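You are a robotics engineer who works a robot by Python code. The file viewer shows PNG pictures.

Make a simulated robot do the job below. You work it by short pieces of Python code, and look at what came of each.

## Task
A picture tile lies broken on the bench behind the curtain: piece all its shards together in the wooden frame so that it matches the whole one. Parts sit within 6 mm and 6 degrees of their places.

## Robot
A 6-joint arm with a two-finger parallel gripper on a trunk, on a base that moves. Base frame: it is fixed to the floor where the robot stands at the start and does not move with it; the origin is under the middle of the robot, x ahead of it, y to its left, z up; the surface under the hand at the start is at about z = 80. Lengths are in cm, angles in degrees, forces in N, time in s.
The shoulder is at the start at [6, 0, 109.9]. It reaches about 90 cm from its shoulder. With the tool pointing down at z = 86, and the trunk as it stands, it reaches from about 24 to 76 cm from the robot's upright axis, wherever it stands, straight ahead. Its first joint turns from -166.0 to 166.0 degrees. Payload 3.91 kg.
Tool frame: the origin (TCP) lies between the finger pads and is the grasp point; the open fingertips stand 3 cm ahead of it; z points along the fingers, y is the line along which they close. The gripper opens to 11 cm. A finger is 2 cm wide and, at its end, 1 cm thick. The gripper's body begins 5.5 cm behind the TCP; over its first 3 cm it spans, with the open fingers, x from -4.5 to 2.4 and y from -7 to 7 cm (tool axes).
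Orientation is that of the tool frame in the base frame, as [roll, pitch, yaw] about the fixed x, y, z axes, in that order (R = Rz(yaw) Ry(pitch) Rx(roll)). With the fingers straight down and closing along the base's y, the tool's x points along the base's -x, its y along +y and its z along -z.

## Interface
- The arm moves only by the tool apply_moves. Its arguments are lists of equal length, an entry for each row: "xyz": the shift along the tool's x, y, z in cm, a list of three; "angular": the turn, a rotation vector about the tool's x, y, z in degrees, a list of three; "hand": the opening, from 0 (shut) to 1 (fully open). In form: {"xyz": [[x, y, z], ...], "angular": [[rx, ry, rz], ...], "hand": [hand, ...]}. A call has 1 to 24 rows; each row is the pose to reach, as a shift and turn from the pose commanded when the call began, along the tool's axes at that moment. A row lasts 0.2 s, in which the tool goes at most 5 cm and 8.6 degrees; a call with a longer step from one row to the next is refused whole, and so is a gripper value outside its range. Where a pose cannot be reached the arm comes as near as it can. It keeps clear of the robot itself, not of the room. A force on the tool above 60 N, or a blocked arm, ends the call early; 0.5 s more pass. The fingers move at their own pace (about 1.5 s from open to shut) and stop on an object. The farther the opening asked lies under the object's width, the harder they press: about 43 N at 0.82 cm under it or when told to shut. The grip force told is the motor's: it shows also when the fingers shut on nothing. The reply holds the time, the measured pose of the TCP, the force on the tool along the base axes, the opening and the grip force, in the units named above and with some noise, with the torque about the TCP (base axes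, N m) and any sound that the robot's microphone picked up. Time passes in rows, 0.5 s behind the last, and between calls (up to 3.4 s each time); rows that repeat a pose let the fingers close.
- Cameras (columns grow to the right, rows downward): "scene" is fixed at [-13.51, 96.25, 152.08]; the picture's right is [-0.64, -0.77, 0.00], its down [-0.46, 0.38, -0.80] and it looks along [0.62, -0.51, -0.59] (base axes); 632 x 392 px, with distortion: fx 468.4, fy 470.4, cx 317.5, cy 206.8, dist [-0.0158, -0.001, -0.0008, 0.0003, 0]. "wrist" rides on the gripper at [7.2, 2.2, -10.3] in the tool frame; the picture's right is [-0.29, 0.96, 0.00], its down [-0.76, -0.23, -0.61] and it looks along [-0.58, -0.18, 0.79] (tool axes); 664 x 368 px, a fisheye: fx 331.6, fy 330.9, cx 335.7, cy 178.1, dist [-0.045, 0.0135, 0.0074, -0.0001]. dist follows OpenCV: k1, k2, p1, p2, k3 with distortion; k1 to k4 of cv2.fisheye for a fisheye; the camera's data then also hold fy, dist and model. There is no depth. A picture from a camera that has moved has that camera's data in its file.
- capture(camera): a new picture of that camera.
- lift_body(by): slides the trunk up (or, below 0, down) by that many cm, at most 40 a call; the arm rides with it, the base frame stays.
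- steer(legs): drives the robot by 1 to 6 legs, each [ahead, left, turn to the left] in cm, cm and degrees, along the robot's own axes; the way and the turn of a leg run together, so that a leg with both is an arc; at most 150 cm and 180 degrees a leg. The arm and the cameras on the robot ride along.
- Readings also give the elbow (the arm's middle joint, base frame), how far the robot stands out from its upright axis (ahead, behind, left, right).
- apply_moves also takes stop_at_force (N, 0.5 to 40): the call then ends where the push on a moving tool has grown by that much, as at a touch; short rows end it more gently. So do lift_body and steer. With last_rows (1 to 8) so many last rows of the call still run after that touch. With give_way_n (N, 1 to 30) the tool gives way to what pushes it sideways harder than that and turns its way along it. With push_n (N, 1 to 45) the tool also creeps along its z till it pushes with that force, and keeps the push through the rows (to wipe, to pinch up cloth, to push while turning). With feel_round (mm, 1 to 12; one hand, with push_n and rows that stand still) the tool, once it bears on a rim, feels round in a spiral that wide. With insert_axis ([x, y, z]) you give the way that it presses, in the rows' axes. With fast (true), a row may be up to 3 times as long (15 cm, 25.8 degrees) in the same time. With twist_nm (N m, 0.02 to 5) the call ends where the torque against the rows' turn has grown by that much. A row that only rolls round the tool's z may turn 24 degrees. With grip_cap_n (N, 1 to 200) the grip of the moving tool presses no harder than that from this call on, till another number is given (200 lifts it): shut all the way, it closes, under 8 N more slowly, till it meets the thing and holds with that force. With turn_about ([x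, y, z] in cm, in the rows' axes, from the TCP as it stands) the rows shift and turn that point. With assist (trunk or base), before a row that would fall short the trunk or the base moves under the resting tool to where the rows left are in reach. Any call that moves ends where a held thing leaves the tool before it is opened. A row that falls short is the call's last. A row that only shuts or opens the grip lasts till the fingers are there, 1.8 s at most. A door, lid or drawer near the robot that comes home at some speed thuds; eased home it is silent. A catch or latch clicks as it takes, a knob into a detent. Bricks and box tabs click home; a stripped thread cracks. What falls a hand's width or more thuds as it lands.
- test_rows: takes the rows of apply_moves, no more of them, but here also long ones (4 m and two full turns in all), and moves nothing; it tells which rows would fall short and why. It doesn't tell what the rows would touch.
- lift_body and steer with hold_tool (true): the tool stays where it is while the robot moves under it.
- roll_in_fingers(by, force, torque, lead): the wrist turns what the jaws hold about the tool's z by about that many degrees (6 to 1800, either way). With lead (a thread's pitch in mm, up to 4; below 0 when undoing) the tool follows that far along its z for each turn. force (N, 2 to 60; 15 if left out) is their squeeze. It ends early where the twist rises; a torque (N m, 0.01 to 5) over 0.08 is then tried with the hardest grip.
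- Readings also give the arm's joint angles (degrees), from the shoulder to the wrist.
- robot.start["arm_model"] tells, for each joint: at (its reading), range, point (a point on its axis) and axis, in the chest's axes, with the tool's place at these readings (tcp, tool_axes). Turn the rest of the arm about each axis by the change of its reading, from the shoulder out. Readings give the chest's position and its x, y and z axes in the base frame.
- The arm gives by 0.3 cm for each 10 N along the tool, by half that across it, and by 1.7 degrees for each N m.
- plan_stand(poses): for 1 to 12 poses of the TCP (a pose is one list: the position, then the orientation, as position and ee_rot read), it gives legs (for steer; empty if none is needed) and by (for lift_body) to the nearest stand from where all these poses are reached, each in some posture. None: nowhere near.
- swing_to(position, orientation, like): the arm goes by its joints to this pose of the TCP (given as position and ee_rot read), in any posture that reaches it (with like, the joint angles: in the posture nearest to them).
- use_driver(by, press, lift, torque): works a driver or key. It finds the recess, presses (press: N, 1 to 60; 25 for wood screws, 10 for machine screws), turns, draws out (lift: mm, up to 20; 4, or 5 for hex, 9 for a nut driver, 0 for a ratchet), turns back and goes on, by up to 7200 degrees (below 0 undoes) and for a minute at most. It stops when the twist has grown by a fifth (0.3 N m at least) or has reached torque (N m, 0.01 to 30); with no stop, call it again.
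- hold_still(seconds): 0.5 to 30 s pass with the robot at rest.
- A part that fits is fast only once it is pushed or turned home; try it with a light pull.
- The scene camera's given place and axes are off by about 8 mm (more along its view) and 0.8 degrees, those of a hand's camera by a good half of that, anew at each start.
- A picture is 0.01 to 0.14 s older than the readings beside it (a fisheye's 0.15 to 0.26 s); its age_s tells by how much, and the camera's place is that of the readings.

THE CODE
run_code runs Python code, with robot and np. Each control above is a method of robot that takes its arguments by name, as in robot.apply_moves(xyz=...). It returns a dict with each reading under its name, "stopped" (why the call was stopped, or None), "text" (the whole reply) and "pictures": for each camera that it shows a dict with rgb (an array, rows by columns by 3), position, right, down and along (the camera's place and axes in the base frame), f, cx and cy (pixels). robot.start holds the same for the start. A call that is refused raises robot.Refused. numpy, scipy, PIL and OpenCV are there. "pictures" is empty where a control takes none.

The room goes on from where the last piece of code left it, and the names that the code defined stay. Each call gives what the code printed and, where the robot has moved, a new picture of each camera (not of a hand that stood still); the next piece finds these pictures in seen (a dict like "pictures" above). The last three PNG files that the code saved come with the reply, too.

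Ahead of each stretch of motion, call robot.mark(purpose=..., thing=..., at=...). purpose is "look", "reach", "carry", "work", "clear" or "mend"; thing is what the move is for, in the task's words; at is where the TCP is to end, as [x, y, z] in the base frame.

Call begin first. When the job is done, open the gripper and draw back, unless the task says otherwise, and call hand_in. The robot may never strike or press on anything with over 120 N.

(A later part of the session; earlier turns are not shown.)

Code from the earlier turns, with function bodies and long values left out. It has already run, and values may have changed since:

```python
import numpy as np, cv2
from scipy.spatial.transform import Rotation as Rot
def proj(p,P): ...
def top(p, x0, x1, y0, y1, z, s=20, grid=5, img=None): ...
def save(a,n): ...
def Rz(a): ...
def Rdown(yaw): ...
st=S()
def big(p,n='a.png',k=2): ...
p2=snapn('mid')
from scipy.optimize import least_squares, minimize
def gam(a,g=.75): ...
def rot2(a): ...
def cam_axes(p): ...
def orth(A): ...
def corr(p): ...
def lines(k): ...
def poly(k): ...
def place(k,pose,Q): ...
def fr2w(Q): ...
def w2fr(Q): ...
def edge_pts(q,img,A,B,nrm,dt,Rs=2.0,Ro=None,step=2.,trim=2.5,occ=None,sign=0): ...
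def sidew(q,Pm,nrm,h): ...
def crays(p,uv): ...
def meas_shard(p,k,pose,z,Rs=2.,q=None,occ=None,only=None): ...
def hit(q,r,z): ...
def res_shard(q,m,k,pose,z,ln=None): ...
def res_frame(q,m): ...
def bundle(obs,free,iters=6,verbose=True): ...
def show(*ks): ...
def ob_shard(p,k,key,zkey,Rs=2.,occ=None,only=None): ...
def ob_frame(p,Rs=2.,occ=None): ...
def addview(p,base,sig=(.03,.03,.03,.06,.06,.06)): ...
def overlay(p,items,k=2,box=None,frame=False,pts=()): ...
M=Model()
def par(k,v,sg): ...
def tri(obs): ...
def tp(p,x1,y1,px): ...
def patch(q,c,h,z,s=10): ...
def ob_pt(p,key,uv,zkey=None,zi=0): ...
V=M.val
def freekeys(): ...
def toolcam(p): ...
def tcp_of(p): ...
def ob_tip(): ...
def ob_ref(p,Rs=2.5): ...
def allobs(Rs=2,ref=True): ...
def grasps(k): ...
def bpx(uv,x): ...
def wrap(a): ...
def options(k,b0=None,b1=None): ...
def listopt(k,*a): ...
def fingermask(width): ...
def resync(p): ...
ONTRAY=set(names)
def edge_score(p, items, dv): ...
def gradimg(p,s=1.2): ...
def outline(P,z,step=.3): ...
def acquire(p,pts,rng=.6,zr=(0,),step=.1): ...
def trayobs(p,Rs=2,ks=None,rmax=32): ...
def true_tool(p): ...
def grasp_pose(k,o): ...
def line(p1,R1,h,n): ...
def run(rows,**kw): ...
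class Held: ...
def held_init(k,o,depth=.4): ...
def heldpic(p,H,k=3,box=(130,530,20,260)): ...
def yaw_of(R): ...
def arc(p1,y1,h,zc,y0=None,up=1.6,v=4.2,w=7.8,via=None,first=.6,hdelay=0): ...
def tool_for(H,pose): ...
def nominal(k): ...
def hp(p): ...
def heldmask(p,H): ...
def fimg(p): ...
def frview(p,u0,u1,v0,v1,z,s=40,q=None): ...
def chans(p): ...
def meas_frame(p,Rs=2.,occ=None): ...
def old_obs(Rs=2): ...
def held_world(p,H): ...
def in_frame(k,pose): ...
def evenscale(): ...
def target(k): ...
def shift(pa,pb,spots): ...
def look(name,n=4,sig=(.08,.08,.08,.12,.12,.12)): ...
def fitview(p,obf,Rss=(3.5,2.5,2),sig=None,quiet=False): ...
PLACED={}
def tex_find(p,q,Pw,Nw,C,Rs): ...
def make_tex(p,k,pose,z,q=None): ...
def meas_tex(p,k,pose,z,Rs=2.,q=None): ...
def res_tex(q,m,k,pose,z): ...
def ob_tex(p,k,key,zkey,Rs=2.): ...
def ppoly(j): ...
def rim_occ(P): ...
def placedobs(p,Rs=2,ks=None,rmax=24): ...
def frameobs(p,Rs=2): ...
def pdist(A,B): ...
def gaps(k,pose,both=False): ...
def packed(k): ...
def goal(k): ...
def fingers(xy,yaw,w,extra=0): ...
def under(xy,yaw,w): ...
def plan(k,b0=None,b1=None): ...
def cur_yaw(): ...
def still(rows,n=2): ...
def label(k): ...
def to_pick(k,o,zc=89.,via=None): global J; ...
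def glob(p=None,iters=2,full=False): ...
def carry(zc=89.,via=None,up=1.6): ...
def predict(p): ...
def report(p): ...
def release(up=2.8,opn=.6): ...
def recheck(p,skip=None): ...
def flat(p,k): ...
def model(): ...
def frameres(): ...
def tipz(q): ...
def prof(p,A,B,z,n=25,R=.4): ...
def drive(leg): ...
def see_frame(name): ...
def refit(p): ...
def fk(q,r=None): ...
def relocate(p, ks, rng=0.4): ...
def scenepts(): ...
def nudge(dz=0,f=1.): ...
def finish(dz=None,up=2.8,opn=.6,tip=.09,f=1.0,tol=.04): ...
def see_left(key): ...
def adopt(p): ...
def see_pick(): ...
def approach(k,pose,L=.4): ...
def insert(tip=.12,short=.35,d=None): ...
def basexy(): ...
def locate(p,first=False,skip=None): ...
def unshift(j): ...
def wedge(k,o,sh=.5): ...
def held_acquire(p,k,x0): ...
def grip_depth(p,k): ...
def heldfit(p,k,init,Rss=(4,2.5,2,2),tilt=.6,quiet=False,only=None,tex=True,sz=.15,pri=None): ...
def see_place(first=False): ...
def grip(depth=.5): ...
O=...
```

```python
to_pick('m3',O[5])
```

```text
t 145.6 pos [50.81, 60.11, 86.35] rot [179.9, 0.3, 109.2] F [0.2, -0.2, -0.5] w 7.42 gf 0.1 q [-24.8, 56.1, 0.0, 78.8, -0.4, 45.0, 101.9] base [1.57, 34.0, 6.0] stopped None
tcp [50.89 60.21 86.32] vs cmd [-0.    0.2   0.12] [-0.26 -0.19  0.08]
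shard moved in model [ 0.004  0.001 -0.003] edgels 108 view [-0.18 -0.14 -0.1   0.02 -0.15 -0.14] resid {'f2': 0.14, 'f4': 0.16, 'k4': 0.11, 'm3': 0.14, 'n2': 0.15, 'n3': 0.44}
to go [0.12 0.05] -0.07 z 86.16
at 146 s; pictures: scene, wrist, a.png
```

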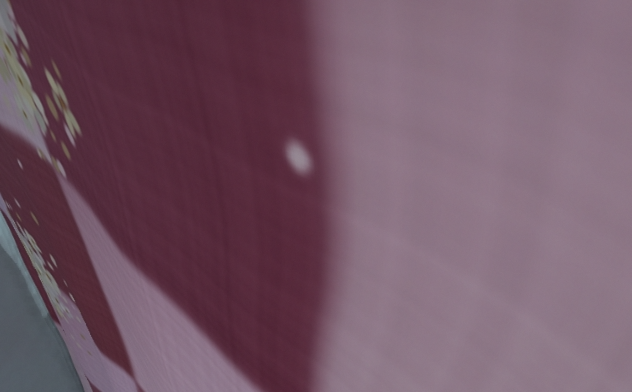

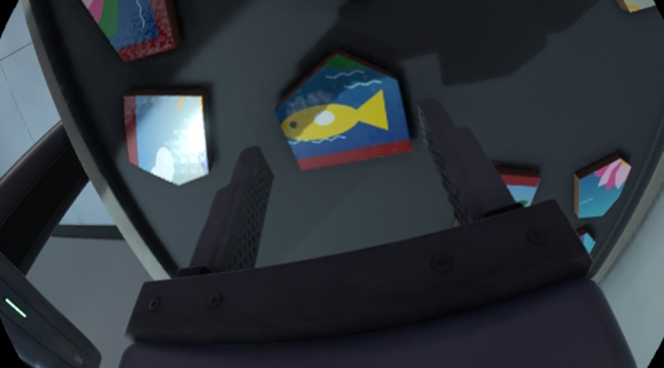

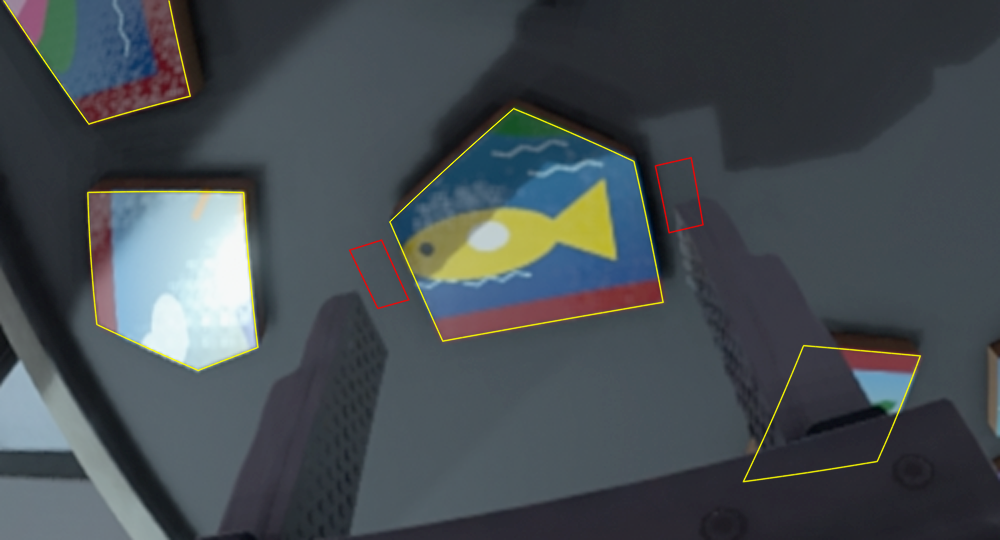

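```python
if grip(.54): carry()
```

```text
t 147.7 pos [51.2, 60.21, 83.72] rot [-179.8, 0.1, 109.2] F [0.1, -0.1, 2.7] w 6.31 gf 14.9 q [-24.6, 59.8, 0.0, 77.2, 0.0, 43.2, 101.5] base [1.57, 34.0, 6.0] stopped None
width 6.31 expected 6.30
tcp [51.19 60.23 83.66] vs cmd [0.29 0.22 0.03] [-0.1   0.27  0.14]
depth by the tray 0.61 +- 0.01 lean [ 0.24 -0.05] n 301
held m3 [-0.02 -0.05 85.28 -2.39  0.17 -0.2 ] depth 0.61 mad 0.11 tex 99 0.15 {'B': (60, 0.1), 'm5': (7, -0.1), 'k3': (10, 0.2), 'n4': (32, -0.0), 'n5': (7, 0.1)}
from plan [-0.02 -0.03 -0.03  0.01  0.17 -0.2 ]
t 150.8 pos [49.31, 18.97, 89.01] rot [-179.9, 0.1, 47.5] F [1.3, -0.4, 0.3] w 4.79 gf 0.0 q [26.3, 47.2, 0.0, 91.6, 0.0, 41.3, 112.1] base [1.57, 34.01, 6.0] stopped stopped in row 14: the held thing left the tool; the commanded pose is now the measured one
!! stopped in row 14: the held thing left the tool; the commanded pose is now the measured one
at 151 s; pictures: scene, wrist
```

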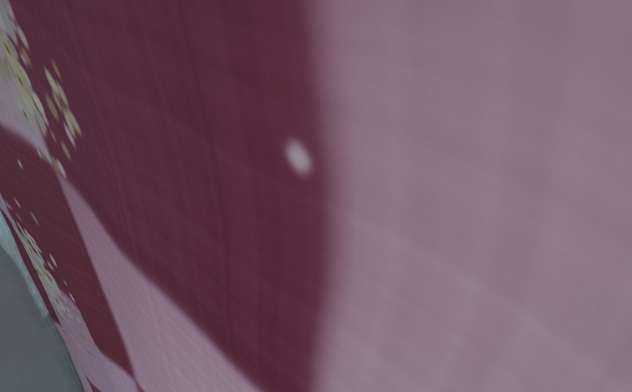

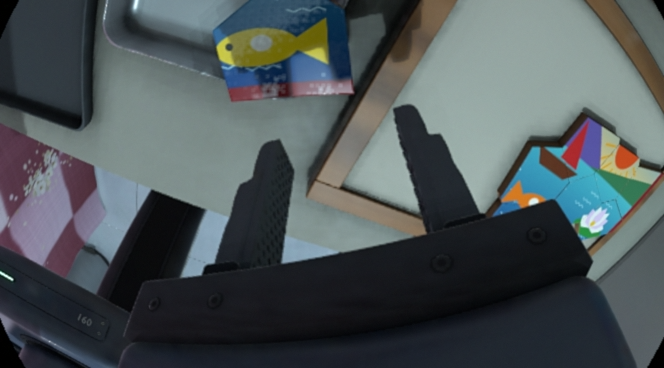

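```python
print(st.last['text'])
pm=dict(seen['wrist'])
r=robot.hold_still(seconds=.6);st.last=r;print(r['text'])
pf=look('m3fell');big(pf,'a.png')
```

```text
time_s: 150.8
position: [49.31, 18.97, 89.01]
ee_rot: [-179.9, 0.1, 47.5]
contact_force: [1.3, -0.4, 0.3]
wrist_torque: [0.03, 0.02, 0.01]
gripper_width: 4.79
grasp_force: 0.0
joint angles: [26.3, 47.2, 0.0, 91.6, 0.0, 41.3, 112.1]
elbow: [30.77, 25.63, 136.72]
joints allow a turn about the tool's z of: [60.0, -280.0]
trunk travel left (down, up): [-53.9, 5.1]
robot x, y, heading: [1.57, 34.01, 6.0]
stands out: [55.3, 29.6, 29.6, 29.6]
chest position: [1.65, 33.66, 109.84]
chest axes: [[0.9945, 0.1048, -0.0008], [-0.1048, 0.9945, -0.0002], [0.0008, 0.0003, 1.0]]
stopped in row 14: the held thing left the tool; the commanded pose is now the measured one
time_s: 153.5
position: [49.32, 18.99, 89.03]
ee_rot: [-179.5, -0.1, 47.4]
contact_force: [0.0, -0.6, -1.5]
mean force: [-0.02, -0.07, 0.09]
wrist_torque: [0.0, 0.01, -0.02]
gripper_width: 0.0
grasp_force: 0.1
joint angles: [26.4, 47.2, 0.0, 91.5, 0.4, 41.6, 111.9]
elbow: [30.77, 25.63, 136.72]
trunk travel left (down, up): [-53.9, 5.1]
robot x, y, heading: [1.57, 34.0, 6.0]
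stands out: [55.4, 29.6, 29.6, 29.6]
chest position: [1.65, 33.61, 109.84]
chest axes: [[0.9945, 0.1051, -0.0008], [-0.1051, 0.9945, 0.0001], [0.0008, 0.0, 1.0]]
tcp [49.34 19.03 89.03] vs cmd [-0.12  0.    0.04] [ 0.3   0.14 -0.1 ]
at 154 s; pictures: scene, wrist, a.png
```

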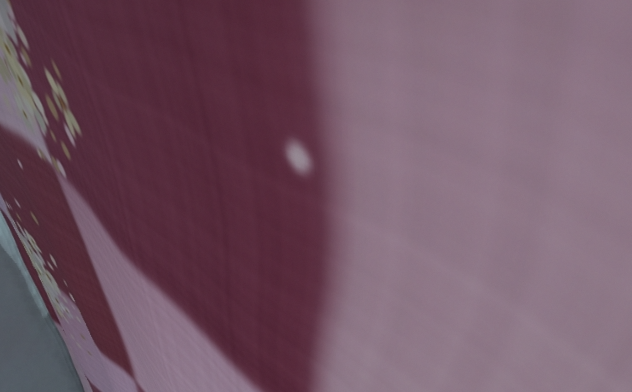

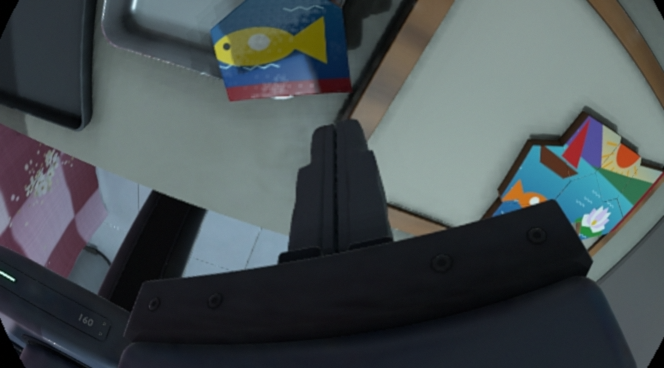

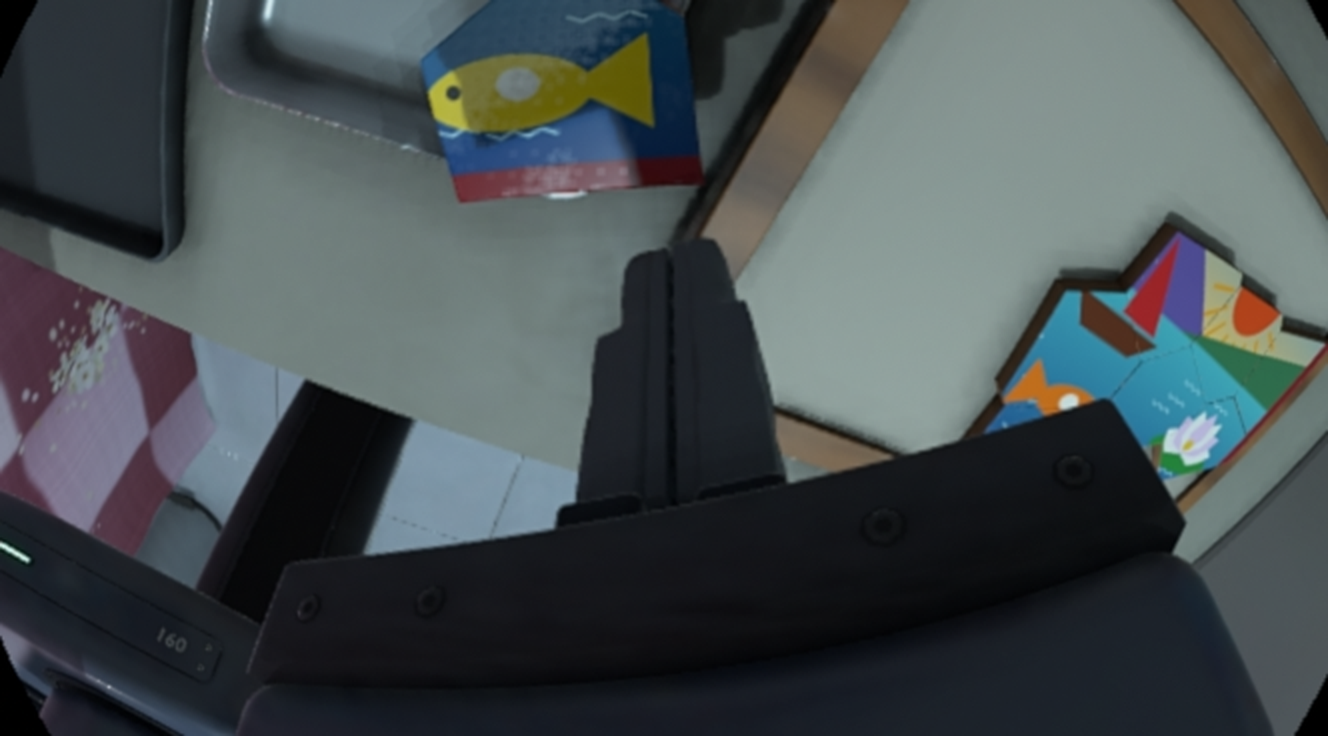

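```python
acquire(pf,scenepts(),.4,(-.15,0,.15),.1)
ob=fitview(pf,lambda Rs:ob_frame(pf,Rs,occ=rim_occ)+placedobs(pf,Rs,rmax=40),sig=(.2,.2,.15,.1,.1,.2))
def tiltcam(q0,x):
    Rt=Rot.from_rotvec(np.radians([x[4],x[5],0])).as_matrix();c=np.r_[x[:2],x[3]];q=dict(q0)
    q['position']=c+Rt.T@(q0['position']-c);q['right'],q['down'],q['along']=(Rt.T@cam_axes(q0)).T;return q
def pts3(k,x,Q,dz=0):
    Rt=Rot.from_rotvec(np.radians([x[4],x[5],0])).as_matrix();return np.r_[x[:2],x[3]]+np.c_[(Q-M.c[k])@rot2(x[2]).T,np.full(len(Q),dz)]@Rt.T
def fit6(p,k,x,Rss=(4,2.5,2,2)):
    q0=corr(p)
    for Rs in Rss:
        m=meas_shard(p,k,x[:3],x[3],Rs,q=tiltcam(q0,x));mt=meas_tex(p,k,x[:3],x[3],Rs,q=tiltcam(q0,x))
        fn=lambda x:np.r_[res_shard(tiltcam(q0,x),m,k,x[:3],x[3]),res_tex(tiltcam(q0,x),mt,k,x[:3],x[3]) if mt else []]
        s=least_squares(fn,x,loss='cauchy',f_scale=.4);x=s.x
    print('pose',x.round(2),'n',len(s.fun),'mad %.2f'%(1.48*np.median(abs(s.fun))),'sd',(np.sqrt(np.diag(np.linalg.inv(s.jac.T@s.jac)))*.3).round(2));return x
P=poly('m3');print(M.lab['m3'],P.round(2))
cor={0:(229.5,101),1:(351.5,91.5),4:(209.5,29.5)}
q0=corr(pf)
s=least_squares(lambda x:np.r_[np.concatenate([proj(q0,pts3('m3',x,P[[i]]))[0]-uv for i,uv in cor.items()]),x[4:]*.1],[52,24,-50,83.3,0,0]);print(s.x,s.fun.round(1))
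x6=fit6(pf,'m3',s.x)
im=overlay(pf,[],3,(80,420,0,150),frame=True)
uv=(proj(q0,pts3('m3',x6,outline(P,0,.1)[:,:2]))-[80,0]+.5)*3-.5;cv2.polylines(im,[uv.round().astype(np.int32)],True,(255,255,0),1);save(im,'a.png')
print(pts3('m3',x6,P).round(2))
T=gam(top(q0,42,66,14,38,82.45,s=30,grid=2));T2=gam(top(corr(p2),42,66,14,38,82.45,s=30,grid=2))
for A in(T,T2): cv2.polylines(A,[np.c_[(38-pts3('m3',x6,P)[:,1])*30,(66-pts3('m3',x6,P)[:,0])*30].astype(np.int32)],True,(255,255,0),1)
save(np.hstack([T,T2]),'b.png')
```

```text
n 518 mad px 0.14 step 0.0
view offset [-0.096 -0.023 -0.032 -0.113 -0.071  0.137] sd [0.037 0.011 0.024 0.042 0.069 0.048]
['B', 'm5', 'k3', 'n4', 'n5'] [[  4.34 -10.01]
 [ 10.64 -10.01]
 [ 10.31  -5.71]
 [  7.71  -3.82]
 [  4.02  -6.05]]
[ 51.27443829  23.46560693 -55.99313099  83.83693768  -0.20516879   0.52214283] [-0.  -0.   0.  -0.   0.   0.  -0.   0.1]
pose [ 51.27  23.45 -56.32  83.86   0.15   0.36] n 242 mad 0.27 sd [0.   0.   0.11 0.02 0.24 0.42]
[[47.47 24.44 83.88]
 [50.96 19.2  83.85]
 [54.36 21.86 83.83]
 [54.49 25.07 83.84]
 [50.59 26.9  83.87]]
at 154 s; pictures: a.png, b.png
```

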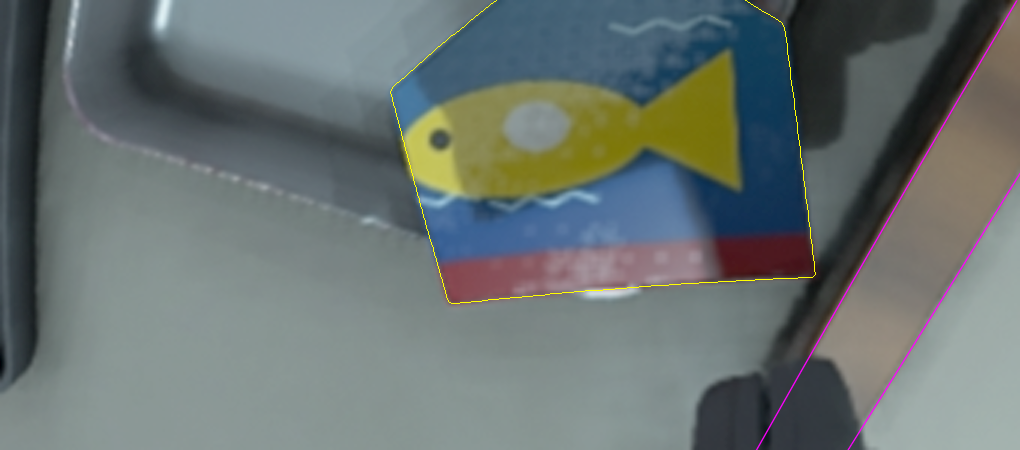

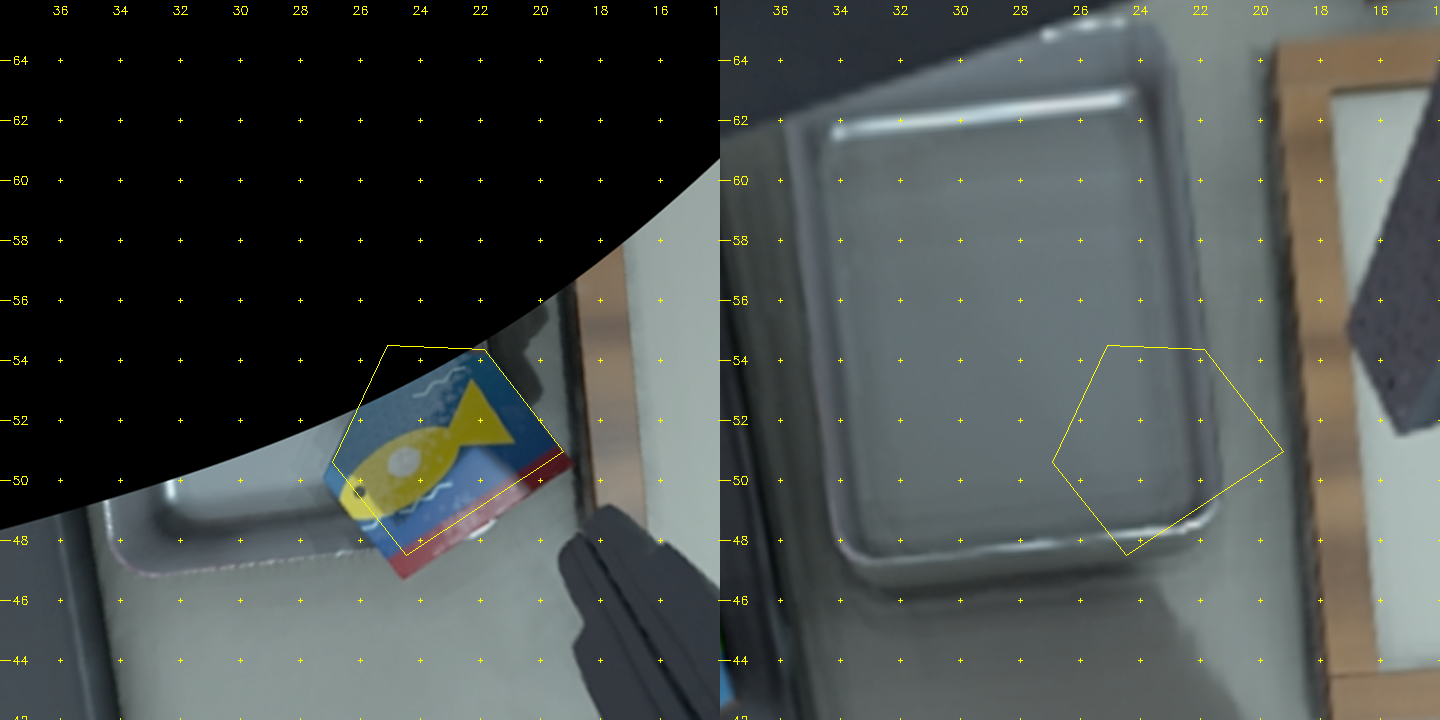

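```python
adopt(pf)
o=dict(O[1]);J.o=o
def a6(x): return pts3('m3',x,o['pt'][None])[0], o['ya']+x[2]
a,y=a6(x6);y=-56+wrap(y+56);print(a,y,cur_yaw())
robot.mark(purpose='mend',thing=label('m3'),at=[*a[:2].round(1).tolist(),86.3])
y0=cur_yaw();n=11;rows=[];P0=st.p.copy()
for u in np.arange(1,n+1)/n:
    f=u*u*(3-2*u)*.35+.65*u;rows.append((P0+(np.r_[a[:2],89.0]-P0)*f,Rdown(y0+(y-y0)*f),(o['w']+1.2)/11))
r=run(still(rows))
pg=look('m3mend');acquire(pg,scenepts(),.4,(-.15,0,.15),.1)
ob=fitview(pg,lambda Rs:ob_frame(pg,Rs,occ=rim_occ)+placedobs(pg,Rs,rmax=40),sig=(.2,.2,.15,.1,.1,.2))
x6b=fit6(pg,'m3',x6,Rss=(6,4,2.5,2,2));adopt(pg);a,y=a6(x6b);print('to go',a-st.p,wrap(y-st.yt))
q0=corr(pg);im=overlay(pg,[(F,x6b[3]-.5,(255,0,0)) for F in fingers(a[:2],y,st.h*11)],2,frame=True)
uv=(proj(q0,pts3('m3',x6b,outline(P,0,.1)[:,:2]))+.5)*2-.5;cv2.polylines(im,[uv.round().astype(np.int32)],True,(255,255,0),1);save(im,'a.png')
```

```text
[51.73875144 23.61628681 83.85498334] -56.32437085268046 -132.58033601617598
t 157.0 pos [51.76, 23.87, 89.07] rot [179.8, 0.0, 123.8] F [0.1, -1.4, -0.3] w 7.44 gf 0.1 q [19.4, 47.9, 0.0, 90.0, 0.2, 41.9, 42.7] base [1.57, 34.0, 6.0] stopped None
tcp [51.73 23.88 89.04] vs cmd [-0.01  0.27  0.04] [ 0.08 -0.13  0.15]
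n 52 mad px 0.128 step 0.0001
view offset [ 0.052 -0.043  0.038  0.036 -0.057 -0.03 ] sd [0.074 0.114 0.123 0.096 0.089 0.103]
pose [ 51.25  23.46 -56.32  83.8   -0.56   0.84] n 254 mad 0.16 sd [0.   0.01 0.08 0.02 0.25 0.21]
to go [-0.08969846 -0.01777329 -5.19752856] -0.221816020572021
at 157 s; pictures: scene, wrist, a.png
```

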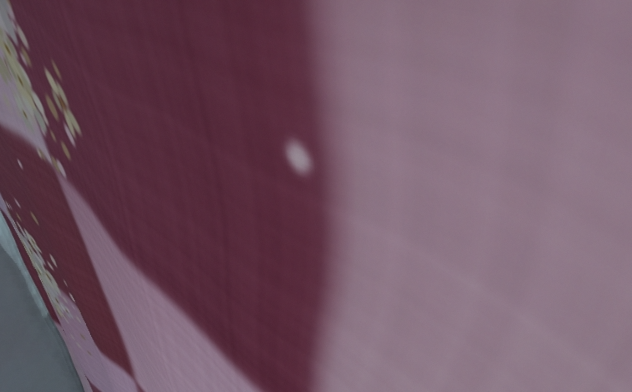

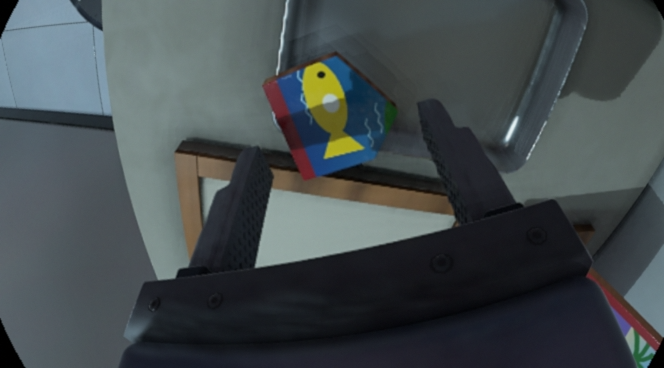

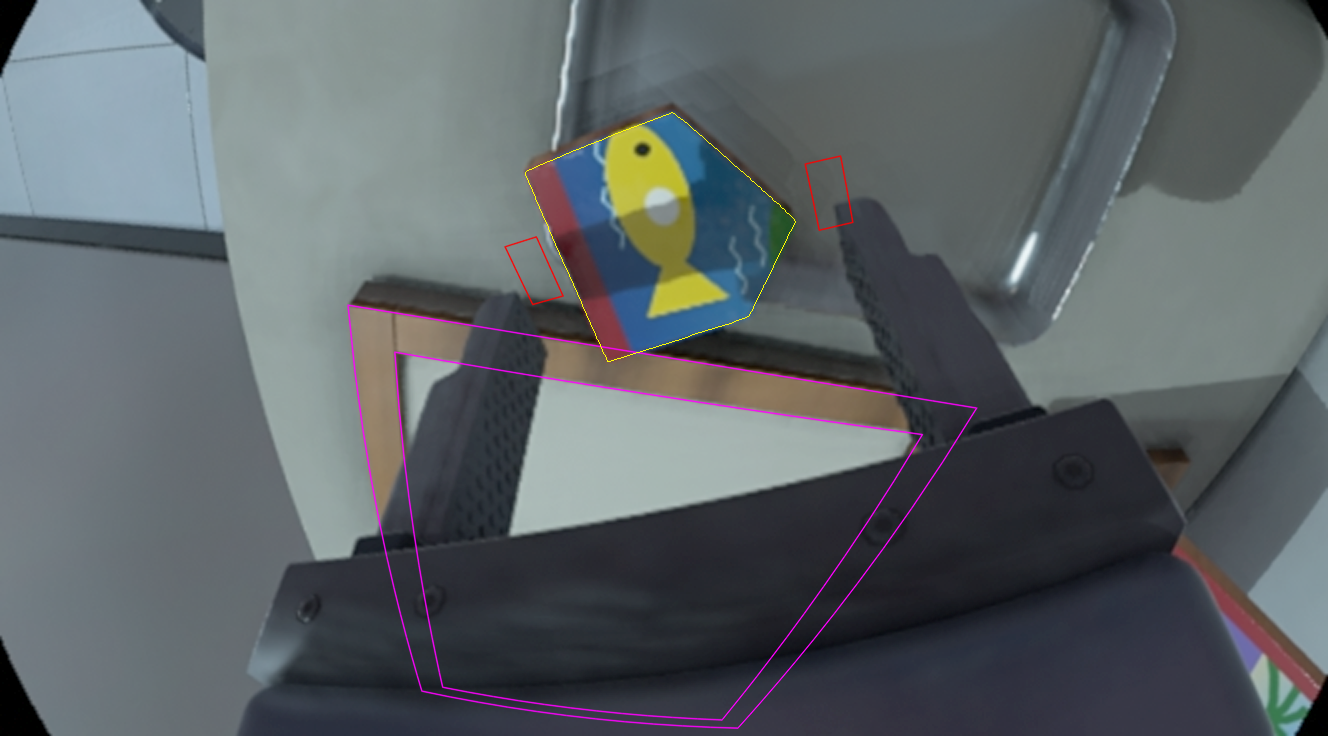

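```python
CAP=30
R=Rz(wrap(y-st.yt))@st.R;zg=a[2]-.53+3;z0=st.p[2];xy=a[:2]-.04*np.array([.83,.555]);J.depth=.53
r=run([(np.r_[xy,z],R,st.h) for z in(z0-.6,zg+.9,zg+.3,zg,zg)]+[(np.r_[xy,zg],R,0)],grip_cap_n=CAP)
print(r['gripper_width'],o['w'])
p=look('m3grip');J.pg=p;x0=np.array(held_init('m3',o,.5));J.H=J.Hg=heldfit(p,'m3',held_acquire(p,'m3',x0),pri=(x0[3],np.zeros(2),.1));J.pri=(J.H.x[3],J.H.x[4:].copy(),.03)
save(heldpic(p,J.H),'a.png')
```

```text
t 159.0 pos [51.59, 23.87, 86.26] rot [179.9, 0.0, 123.8] F [0.2, 0.2, 1.5] w 6.11 gf 26.5 q [19.5, 51.3, 0.0, 90.0, 0.1, 38.6, 42.6] base [1.57, 34.0, 6.0] stopped None
6.11 6.18742235044292
tcp [51.62 23.83 86.3 ] vs cmd [-0.06  0.23  0.04] [ 0.04 -0.02  0.34]
held m3 [-0.03 -0.48 -0.1  -2.46 -0.13 -0.04] depth 0.54 mad 0.19 tex 99 0.27 {'B': (27, 0.1), 'm5': (38, 0.1), 'k3': (14, 0.1), 'n4': (27, -0.0), 'n5': (42, -0.0)}
at 159 s; pictures: scene, wrist, a.png
```

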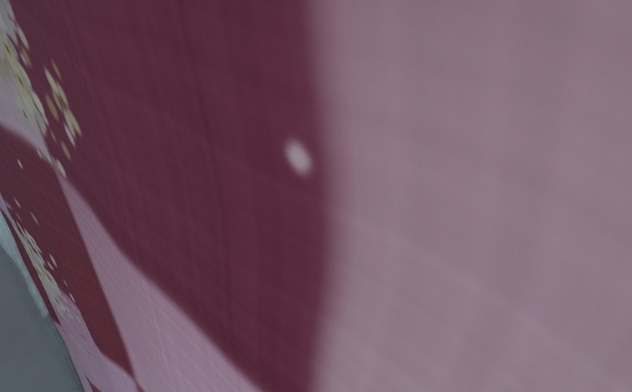

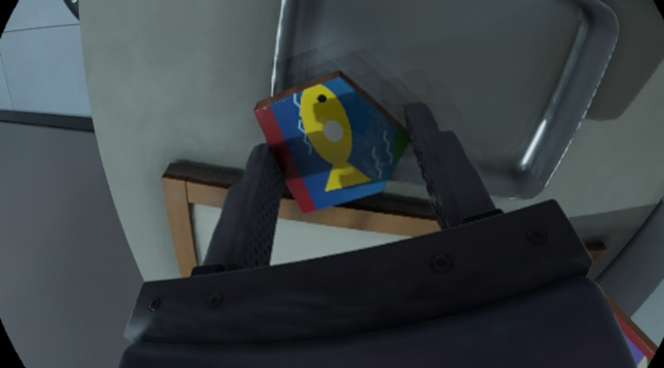

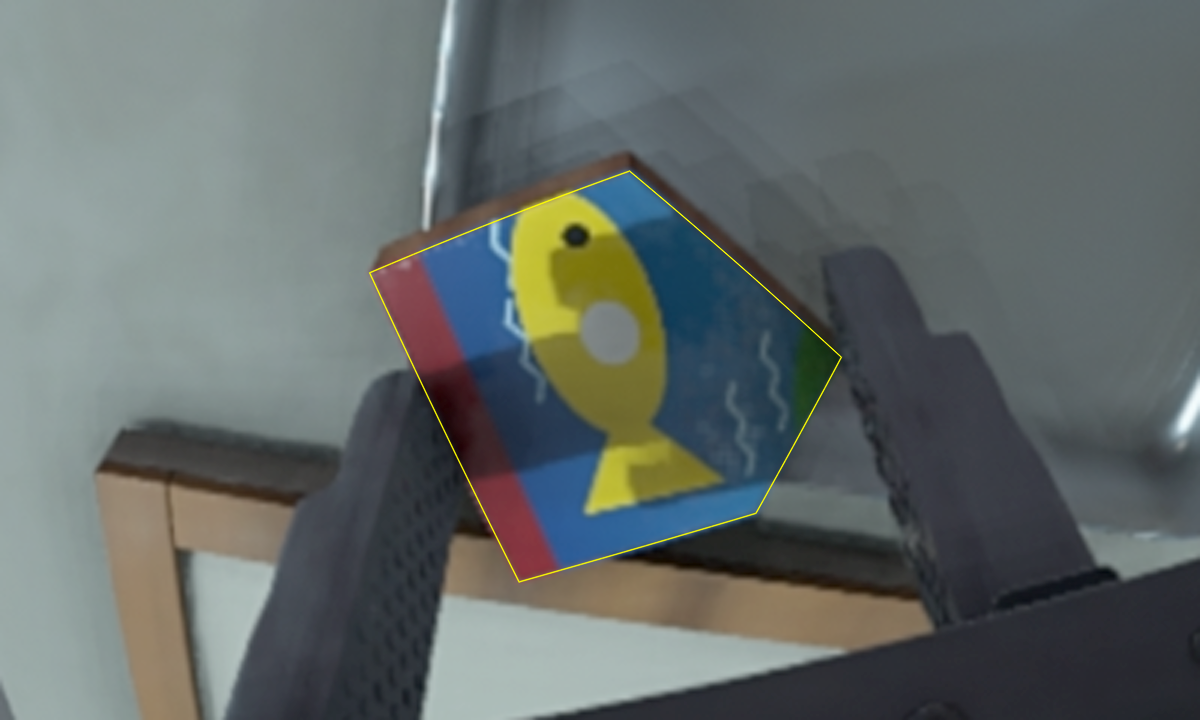

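```python
def carry(zc=88.2,via=None,up=1.4,v=3.6):
    k=J.k;o=J.o;g=goal(k);d,cl=approach(k,g)
    xy,y=tool_for(J.H,g);y=o['y1']+wrap(y-o['y1']);ONTRAY.discard(k)
    robot.mark(purpose='carry',thing=label(k),at=[*xy.round(1).tolist(),round(float(V['zs'][0]+3.1),1)])
    r=run(still(arc([*(xy+d),V['zs'][0]+3+1.3],y,0,zc,y0=cur_yaw(),via=via,up=up,v=v)))
    if r['stopped'] is None: see_place(True);return True
carry(zc=87.6,up=.7,v=3)
```

```text
t 162.7 pos [48.81, -6.1, 86.29] rot [179.8, -0.1, 95.4] F [-0.6, 0.8, -0.5] w 6.11 gf 27.1 q [50.6, 64.6, 0.0, 59.7, 0.2, 55.6, 40.0] base [1.57, 34.0, 6.0] stopped None
tcp [48.82 -6.09 86.28] vs cmd [0.16 0.33 0.04] [ 0.11 -0.18  0.16]
held m3 [-0.02 -0.48 -0.11 -2.46 -0.17 -0.12] depth 0.54 mad 0.24 tex 98 0.26 {'B': (28, 0.0), 'm5': (38, 0.0), 'k3': (23, 0.1), 'n4': (2, -0.2), 'n5': (37, -0.1)}
since the grip [ 0.01  0.01 -0.01 -0.   -0.04 -0.07]
to goal [ 0.08   0.214 -0.318] tips over tops 1.23 bottom over floor 1.77 tilt [ 0.19 -0.18]
gaps now {'B': [0.07, 0.11], 'k3': [0.02, 0.05], 'n4': [0.24, 0.3], 'n5': [0.27, 0.31]} at goal {'B': [0.19, 0.19], 'k3': [0.07, 0.08], 'n4': [0.06, 0.1], 'n5': [0.08, 0.1]}
resid {'frame': (144, 0.25), 'n4t': (41, 0.21), 'f3t': (16, 0.12), 'm4': (41, 0.21), 'm4t': (89, 0.1), 'k3': (20, 0.25), 'k3t': (20, 0.43), 'n1': (33, 0.37), 'n1t': (50, 0.18), 'n5': (29, 0.27), 'n5t': (19, 0.34)}
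at 163 s; pictures: scene, wrist, a.png
```

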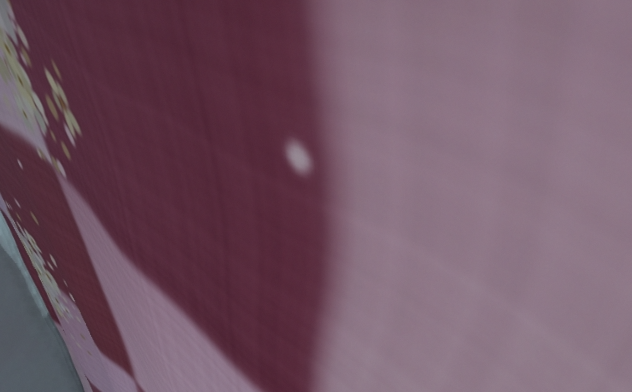

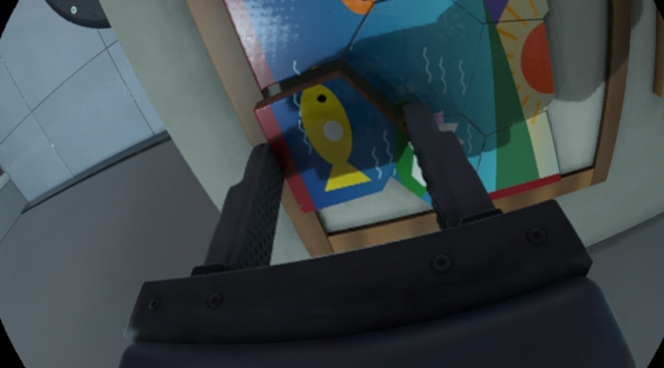

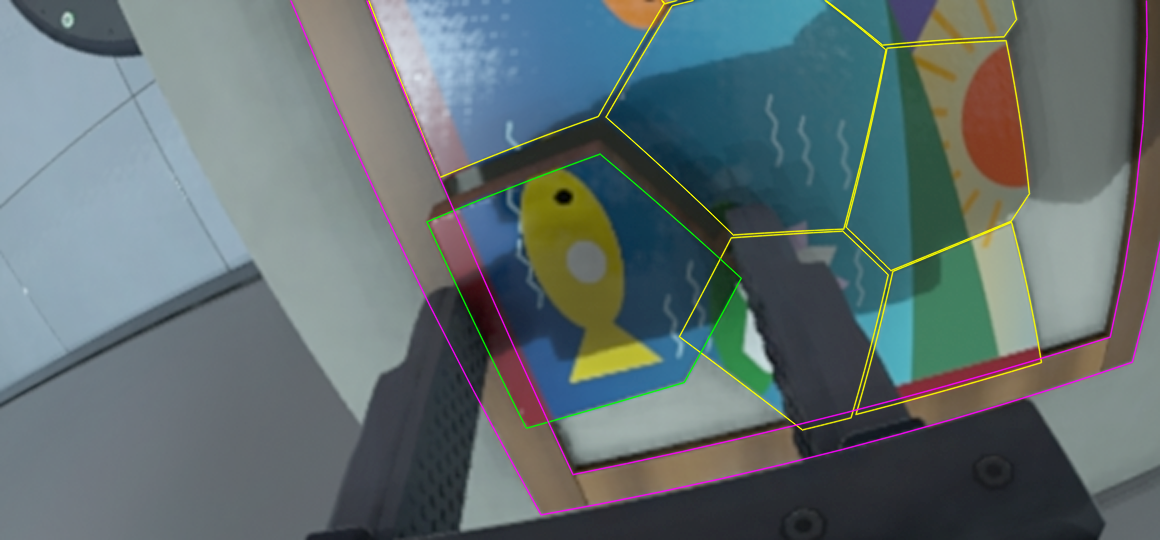

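```python
flat(J.p,'n1')
insert(tip=.12,short=.3)
```

```text
flat? n1 height -0.09 lean [-0.1  0.1] n 85 mad 0.09
approach [-0.34 -0.22] clear 0.24 under [['n4', 'k3'], ['rim']] {'n4', 'k3', 'rim'} z 85.06
t 164.3 pos [48.64, -5.99, 85.12] rot [179.8, 0.0, 94.9] F [0.4, 0.1, -0.4] w 6.11 gf 27.0 q [50.5, 65.5, 0.0, 60.0, 0.2, 54.4, 40.5] base [1.57, 34.0, 6.0] stopped None
tcp [48.72 -5.92 85.12] vs cmd [-0.16  0.34  0.07] [ 0.07 -0.07 -0.01]
to goal [ 0.098 -0.033  0.137] tips over tops 0.19 bottom over floor 0.73 tilt [ 0.15 -0.12]
gaps now {'B': [0.1, 0.08], 'k3': [0.17, 0.18], 'n4': [0.12, 0.16], 'n5': [0.03, 0.05]} at goal {'B': [0.19, 0.19], 'k3': [0.07, 0.08], 'n4': [0.06, 0.1], 'n5': [0.08, 0.1]}
resid {'frame': (130, 0.27), 'n4t': (41, 0.23), 'f3': (9, 0.41), 'f3t': (24, 0.11), 'm4': (43, 0.13), 'm4t': (89, 0.12), 'k3': (24, 0.15), 'k3t': (21, 0.4), 'n1': (31, 0.28), 'n1t': (45, 0.23), 'n5t': (25, 0.28)}
came out [0.006 0.098 0.071]
at 164 s; pictures: scene, wrist, a.png
```

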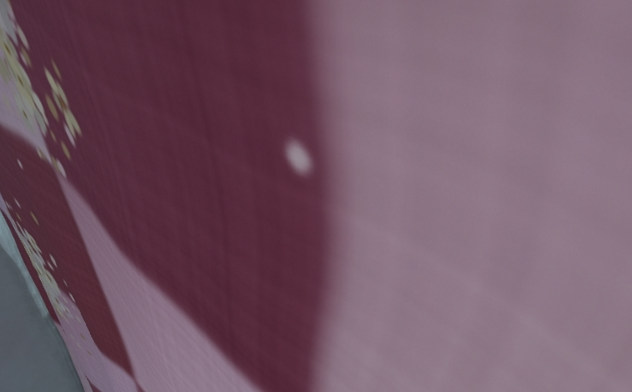

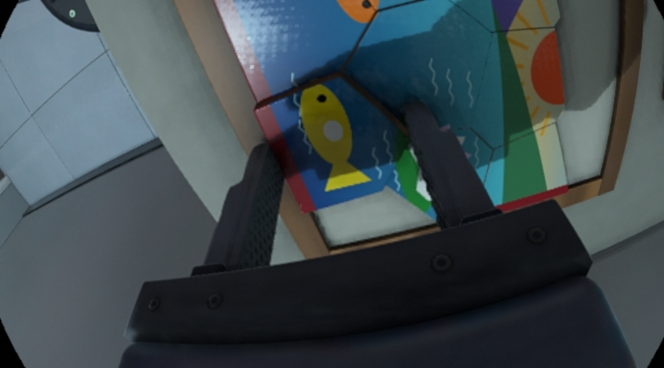

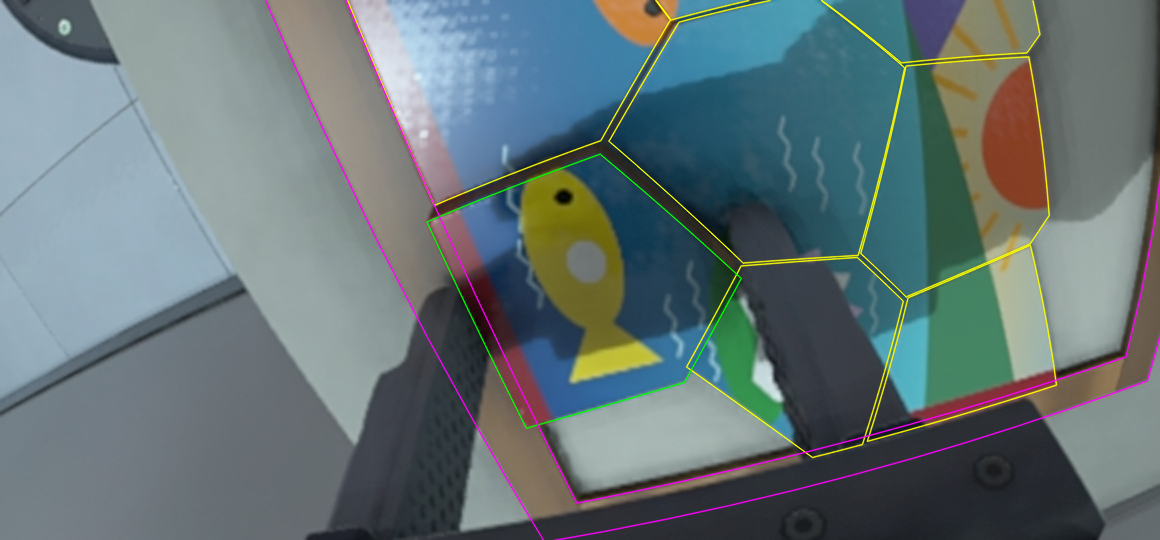

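```python
def finish(dz=None,up=2.8,opn=.6,tip=.08,f=1.0,tol=.04,e=None):
    k=J.k;g=goal(k);pose,z=held_world(J.p,J.H)
    if e is None:
        e=g-pose;e[2]=wrap(e[2]);e*=f
        if abs(e[2])<.25: e[2]=0
        if np.hypot(*e[:2])<tol: e[:2]=0
    e=np.array(e,float);zs=V['zs'][0]
    xy=pose[:2]+e[:2]+rot2(e[2])@(st.p[:2]-pose[:2]);R=Rz(e[2])@st.R;us=set(sum(under(xy,yaw_of(R),J.o['w']),[]))
    if dz is None:
        dz=-(z-zs-.1)
        if 'rim' in us: dz=max(dz,V['fz'][1]+3+.12-st.p[2])
        if us-{'rim'}: dz=max(dz,zs+3+tip-st.p[2])
    if -.05<dz<.04: dz=0
    print('last step',e.round(3),'dz %.2f'%dz,us)
    P1=np.r_[xy,st.p[2]+(dz if dz>-.16 else 0)];P2=np.r_[xy,st.p[2]+dz];rows=[]
    if e.any() or (dz and dz>-.16): rows+=[(P1,R,0)]
    if dz<=-.25: rows+=[((P1+P2)/2,R,0)]
    if dz<=-.16: rows+=[(P2,R,0)]
    if rows:
        r=run(still(rows,1),stop_at_force=8)
        if r['stopped']: print('not let go');see_place();return
    pose=pose+e;ho=(st.last['gripper_width']+opn)/11
    robot.mark(purpose='clear',thing=label(k),at=[*st.p[:2].round(1).tolist(),round(float(st.p[2]+up),1)])
    r=run(still([(st.p,st.R,ho)]+[(st.p+[0,0,up*f],st.R,ho) for f in(.15,.5,.85,1)]))
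    pose[2]=V['frame'][2]-90+wrap(pose[2]-V['frame'][2]+90);key=('pl',k,0);par(key,pose,np.array([1,1,10.]));J.rel=pose.copy();see_left(key)
    adopt(J.pl)
finish(f=.7)
if 'm3' in PLACED: O=plan('m5');print(gaps('m5',goal('m5')))
```

```text
last step [ 0.069 -0.023  0.   ] dz -0.11 {'n4', 'k3', 'rim'}
t 164.9 pos [48.79, -6.0, 85.14] rot [179.8, 0.0, 94.9] F [-0.2, 0.2, 0.0] w 6.11 gf 26.4 q [50.4, 65.7, 0.0, 59.8, 0.2, 54.5, 40.6] base [1.57, 34.0, 6.0] stopped None
t 166.7 pos [48.67, -5.93, 87.84] rot [179.8, -0.1, 94.9] F [0.2, 1.1, 0.7] w 6.72 gf 0.0 q [50.5, 62.8, 0.0, 60.3, 0.2, 56.9, 40.5] base [1.57, 34.0, 6.0] stopped None
tcp [48.71 -5.97 87.76] vs cmd [-0.24  0.22 -0.06] [ 0.08 -0.01 -0.05]
shifted n4 [-0.033 -0.014  0.145]
from release [-0.019  0.004 -0.204] gaps {'B': [0.16, 0.12], 'k3': [0.13, 0.12], 'n4': [0.08, 0.08], 'n5': [0.07, 0.07]} off place [ 0.02  0.09 -0.37]
flat? m3 height 0.02 lean [-1.   0.2] n 138 mad 0.14
resid {'frame': (172, 0.22), 'n4t': (47, 0.15), 'f3t': (14, 0.07), 'm4': (37, 0.12), 'm4t': (87, 0.17), 'k3': (29, 0.36), 'k3t': (31, 0.61), 'n1': (32, 0.31), 'n1t': (47, 0.08), 'n5t': (22, 0.24), 'm3': (33, 0.36), 'm3t': (103, 0.26)}
0 k3 cost 0.01 w 6.2 off 0.0 al 0 yaw -65 -> -51 q6 76 -> 3 r 45.7 62.3 turn 20+13 clear 4.5 [['k3'], ['rim']]
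1 k3 cost 0.01 w 6.2 off 0.0 al 0 yaw 115 -> 129 q6 -104 -> -177 r 45.7 62.3 turn 200+13 clear 4.5 [['rim'], ['k3']]
2 m3 cost 0.54 w 4.6 off 0.0 al 4 yaw -4 -> 9 q6 15 -> -57 r 46.3 62.2 turn 81+13 clear 5.0 [['m3'], ['rim']]
3 m3 cost 0.54 w 4.6 off 0.0 al 4 yaw 176 -> -171 q6 -165 -> 123 r 46.3 62.2 turn 261+347 clear 5.0 [['rim'], ['m3']]
4 R cost 0.54 w 4.6 off 0.0 al 4 yaw 172 -> -175 q6 -160 -> 127 r 46.4 62.2 turn 257+347 clear 4.6 [['rim'], ['m3']]
5 R cost 0.54 w 4.6 off 0.0 al 4 yaw -8 -> 5 q6 20 -> -53 r 46.4 62.2 turn 77+13 clear 4.6 [['m3'], ['rim']]
approach (array([-0.25172816, -0.31085838]), np.float64(0.40102450296637215))
{'B': array([0.10002694, 0.0959568 ]), 'R': array([0.19456633, 0.18748213]), 'k3': array([0.03468924, 0.05664615]), 'm3': array([0.10089065, 0.12496011])}
at 167 s; pictures: scene, wrist, a.png, b.png
```

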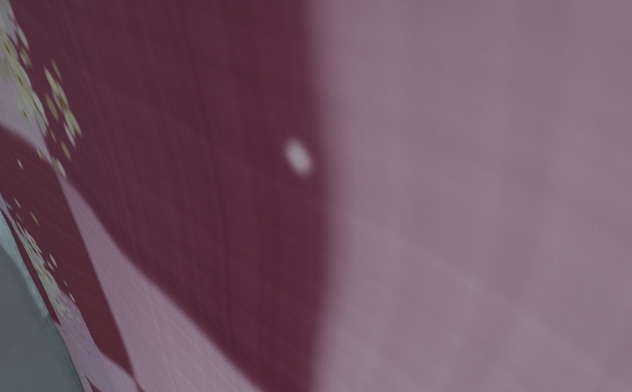

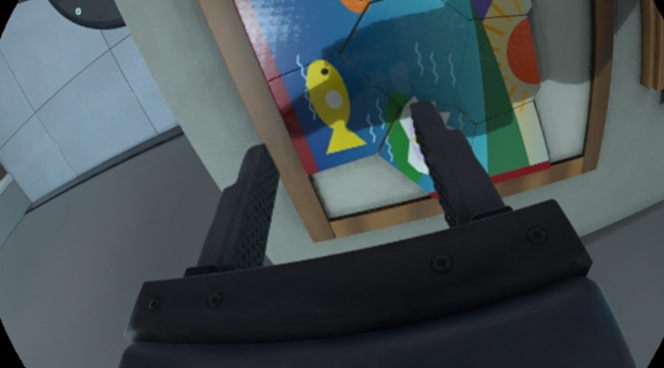

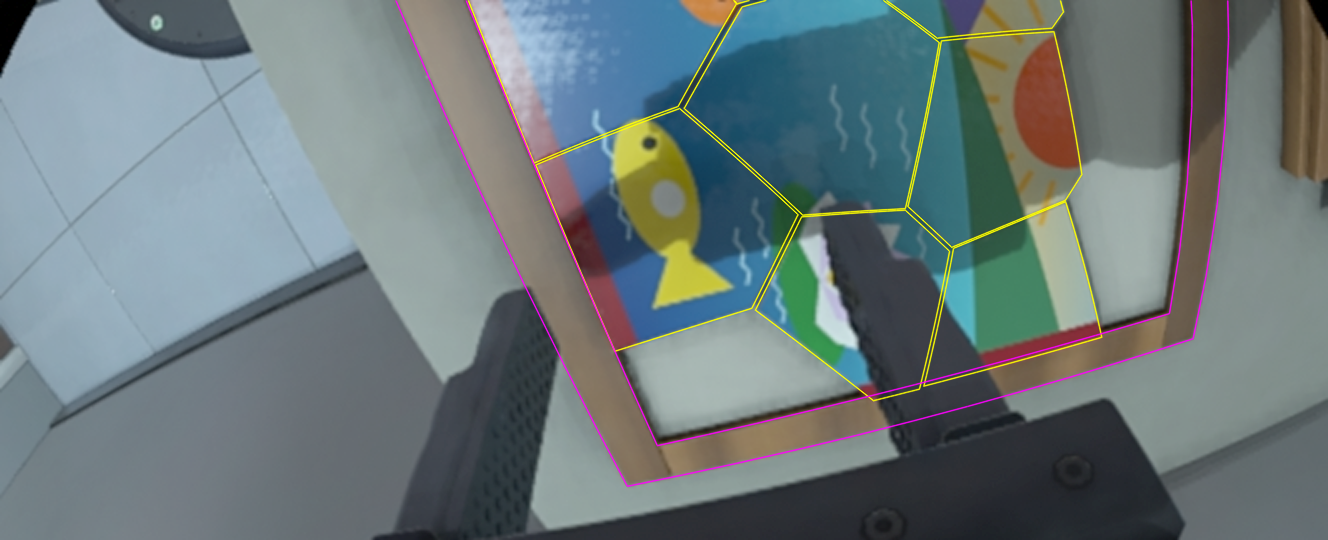

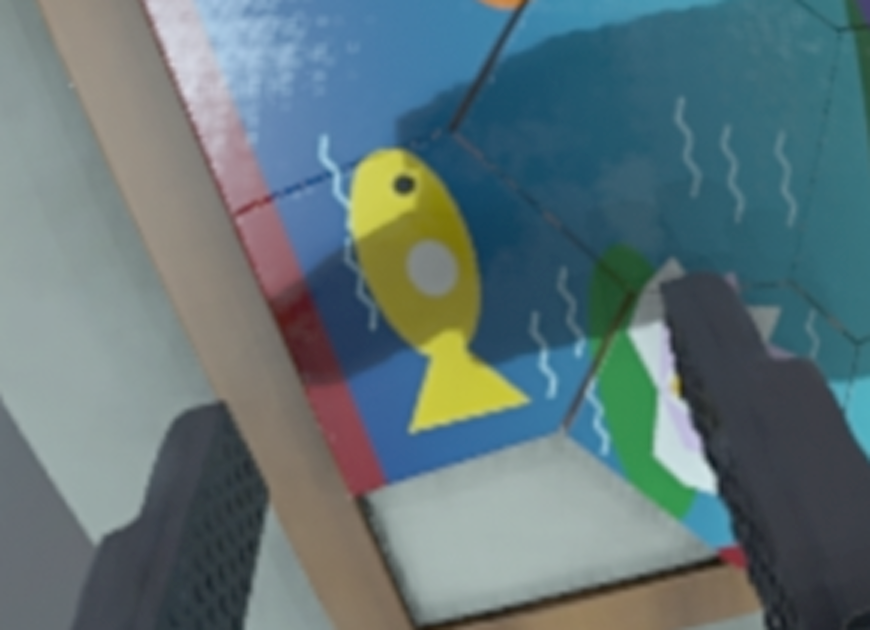

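```python
def grip(depth=.5):
    k=J.k;a,y=grasp_pose(k,J.o);R=Rz(wrap(y-st.yt))@st.R;zg=V['zt'][0]-depth+3;J.depth=depth;z0=st.p[2]
    rows=[(np.r_[a,z],R,st.h) for z in(z0-.6,zg+.9,zg+.2,zg,zg)]+[(np.r_[a,zg],R,0)]
    r=run(rows,grip_cap_n=CAP)
    print('width',r['gripper_width'],'expected %.2f'%J.o['w'])
    if r['stopped'] is not None or abs(r['gripper_width']-J.o['w'])>.45: return False
    p=look(k+'grip');J.pg=p;x0=np.array(held_init(k,J.o,depth-.03));gd=grip_depth(p,k)
    wk=1/.06**2;z=x0[3];tl=np.zeros(2);sz=.06
    if gd is not None and abs(gd[0]-z)<.25: w2=1/(gd[2]**2+.02**2);z=(z*wk+gd[0]*w2)/(wk+w2);sz=(wk+w2)**-.5;tl=gd[1]
    x0[3]=z;J.H=heldfit(p,k,held_acquire(p,k,x0),Rss=(4,2.5,2),pri=(z,tl,sz));J.Hg=J.H;J.pri=(J.H.x[3],J.H.x[4:].copy(),.03)
    d=J.H.x-x0;print('from plan',d.round(2))
    ok=J.H.x[3]+3>.3 and abs(d[2])<7 and np.abs(d[4:]).max()<2.5
    if not ok: save(heldpic(p,J.H),'a.png')
    return ok
to_pick('m5',O[0])
```

```text
t 171.0 pos [52.22, 43.52, 86.31] rot [180.0, -0.2, 115.5] F [0.2, 0.0, 0.1] w 7.23 gf 0.1 q [-5.3, 51.5, 0.0, 89.5, 0.3, 39.0, 75.6] base [1.57, 34.0, 6.0] stopped None
tcp [52.18 43.46 86.33] vs cmd [-0.29  0.31  0.13] [0.19 0.13 0.11]
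shard moved in model [-0.002 -0.    -0.06 ] edgels 72 view [-0.04  0.04 -0.04  0.02 -0.1  -0.07] resid {'f4': 0.32, 'f5': 0.08, 'k4': 0.17, 'k5': 0.1, 'm5': 0.21}
to go [ 0.35 -0.08] -0.15 z 86.27
at 171 s; pictures: scene, wrist, a.png
```

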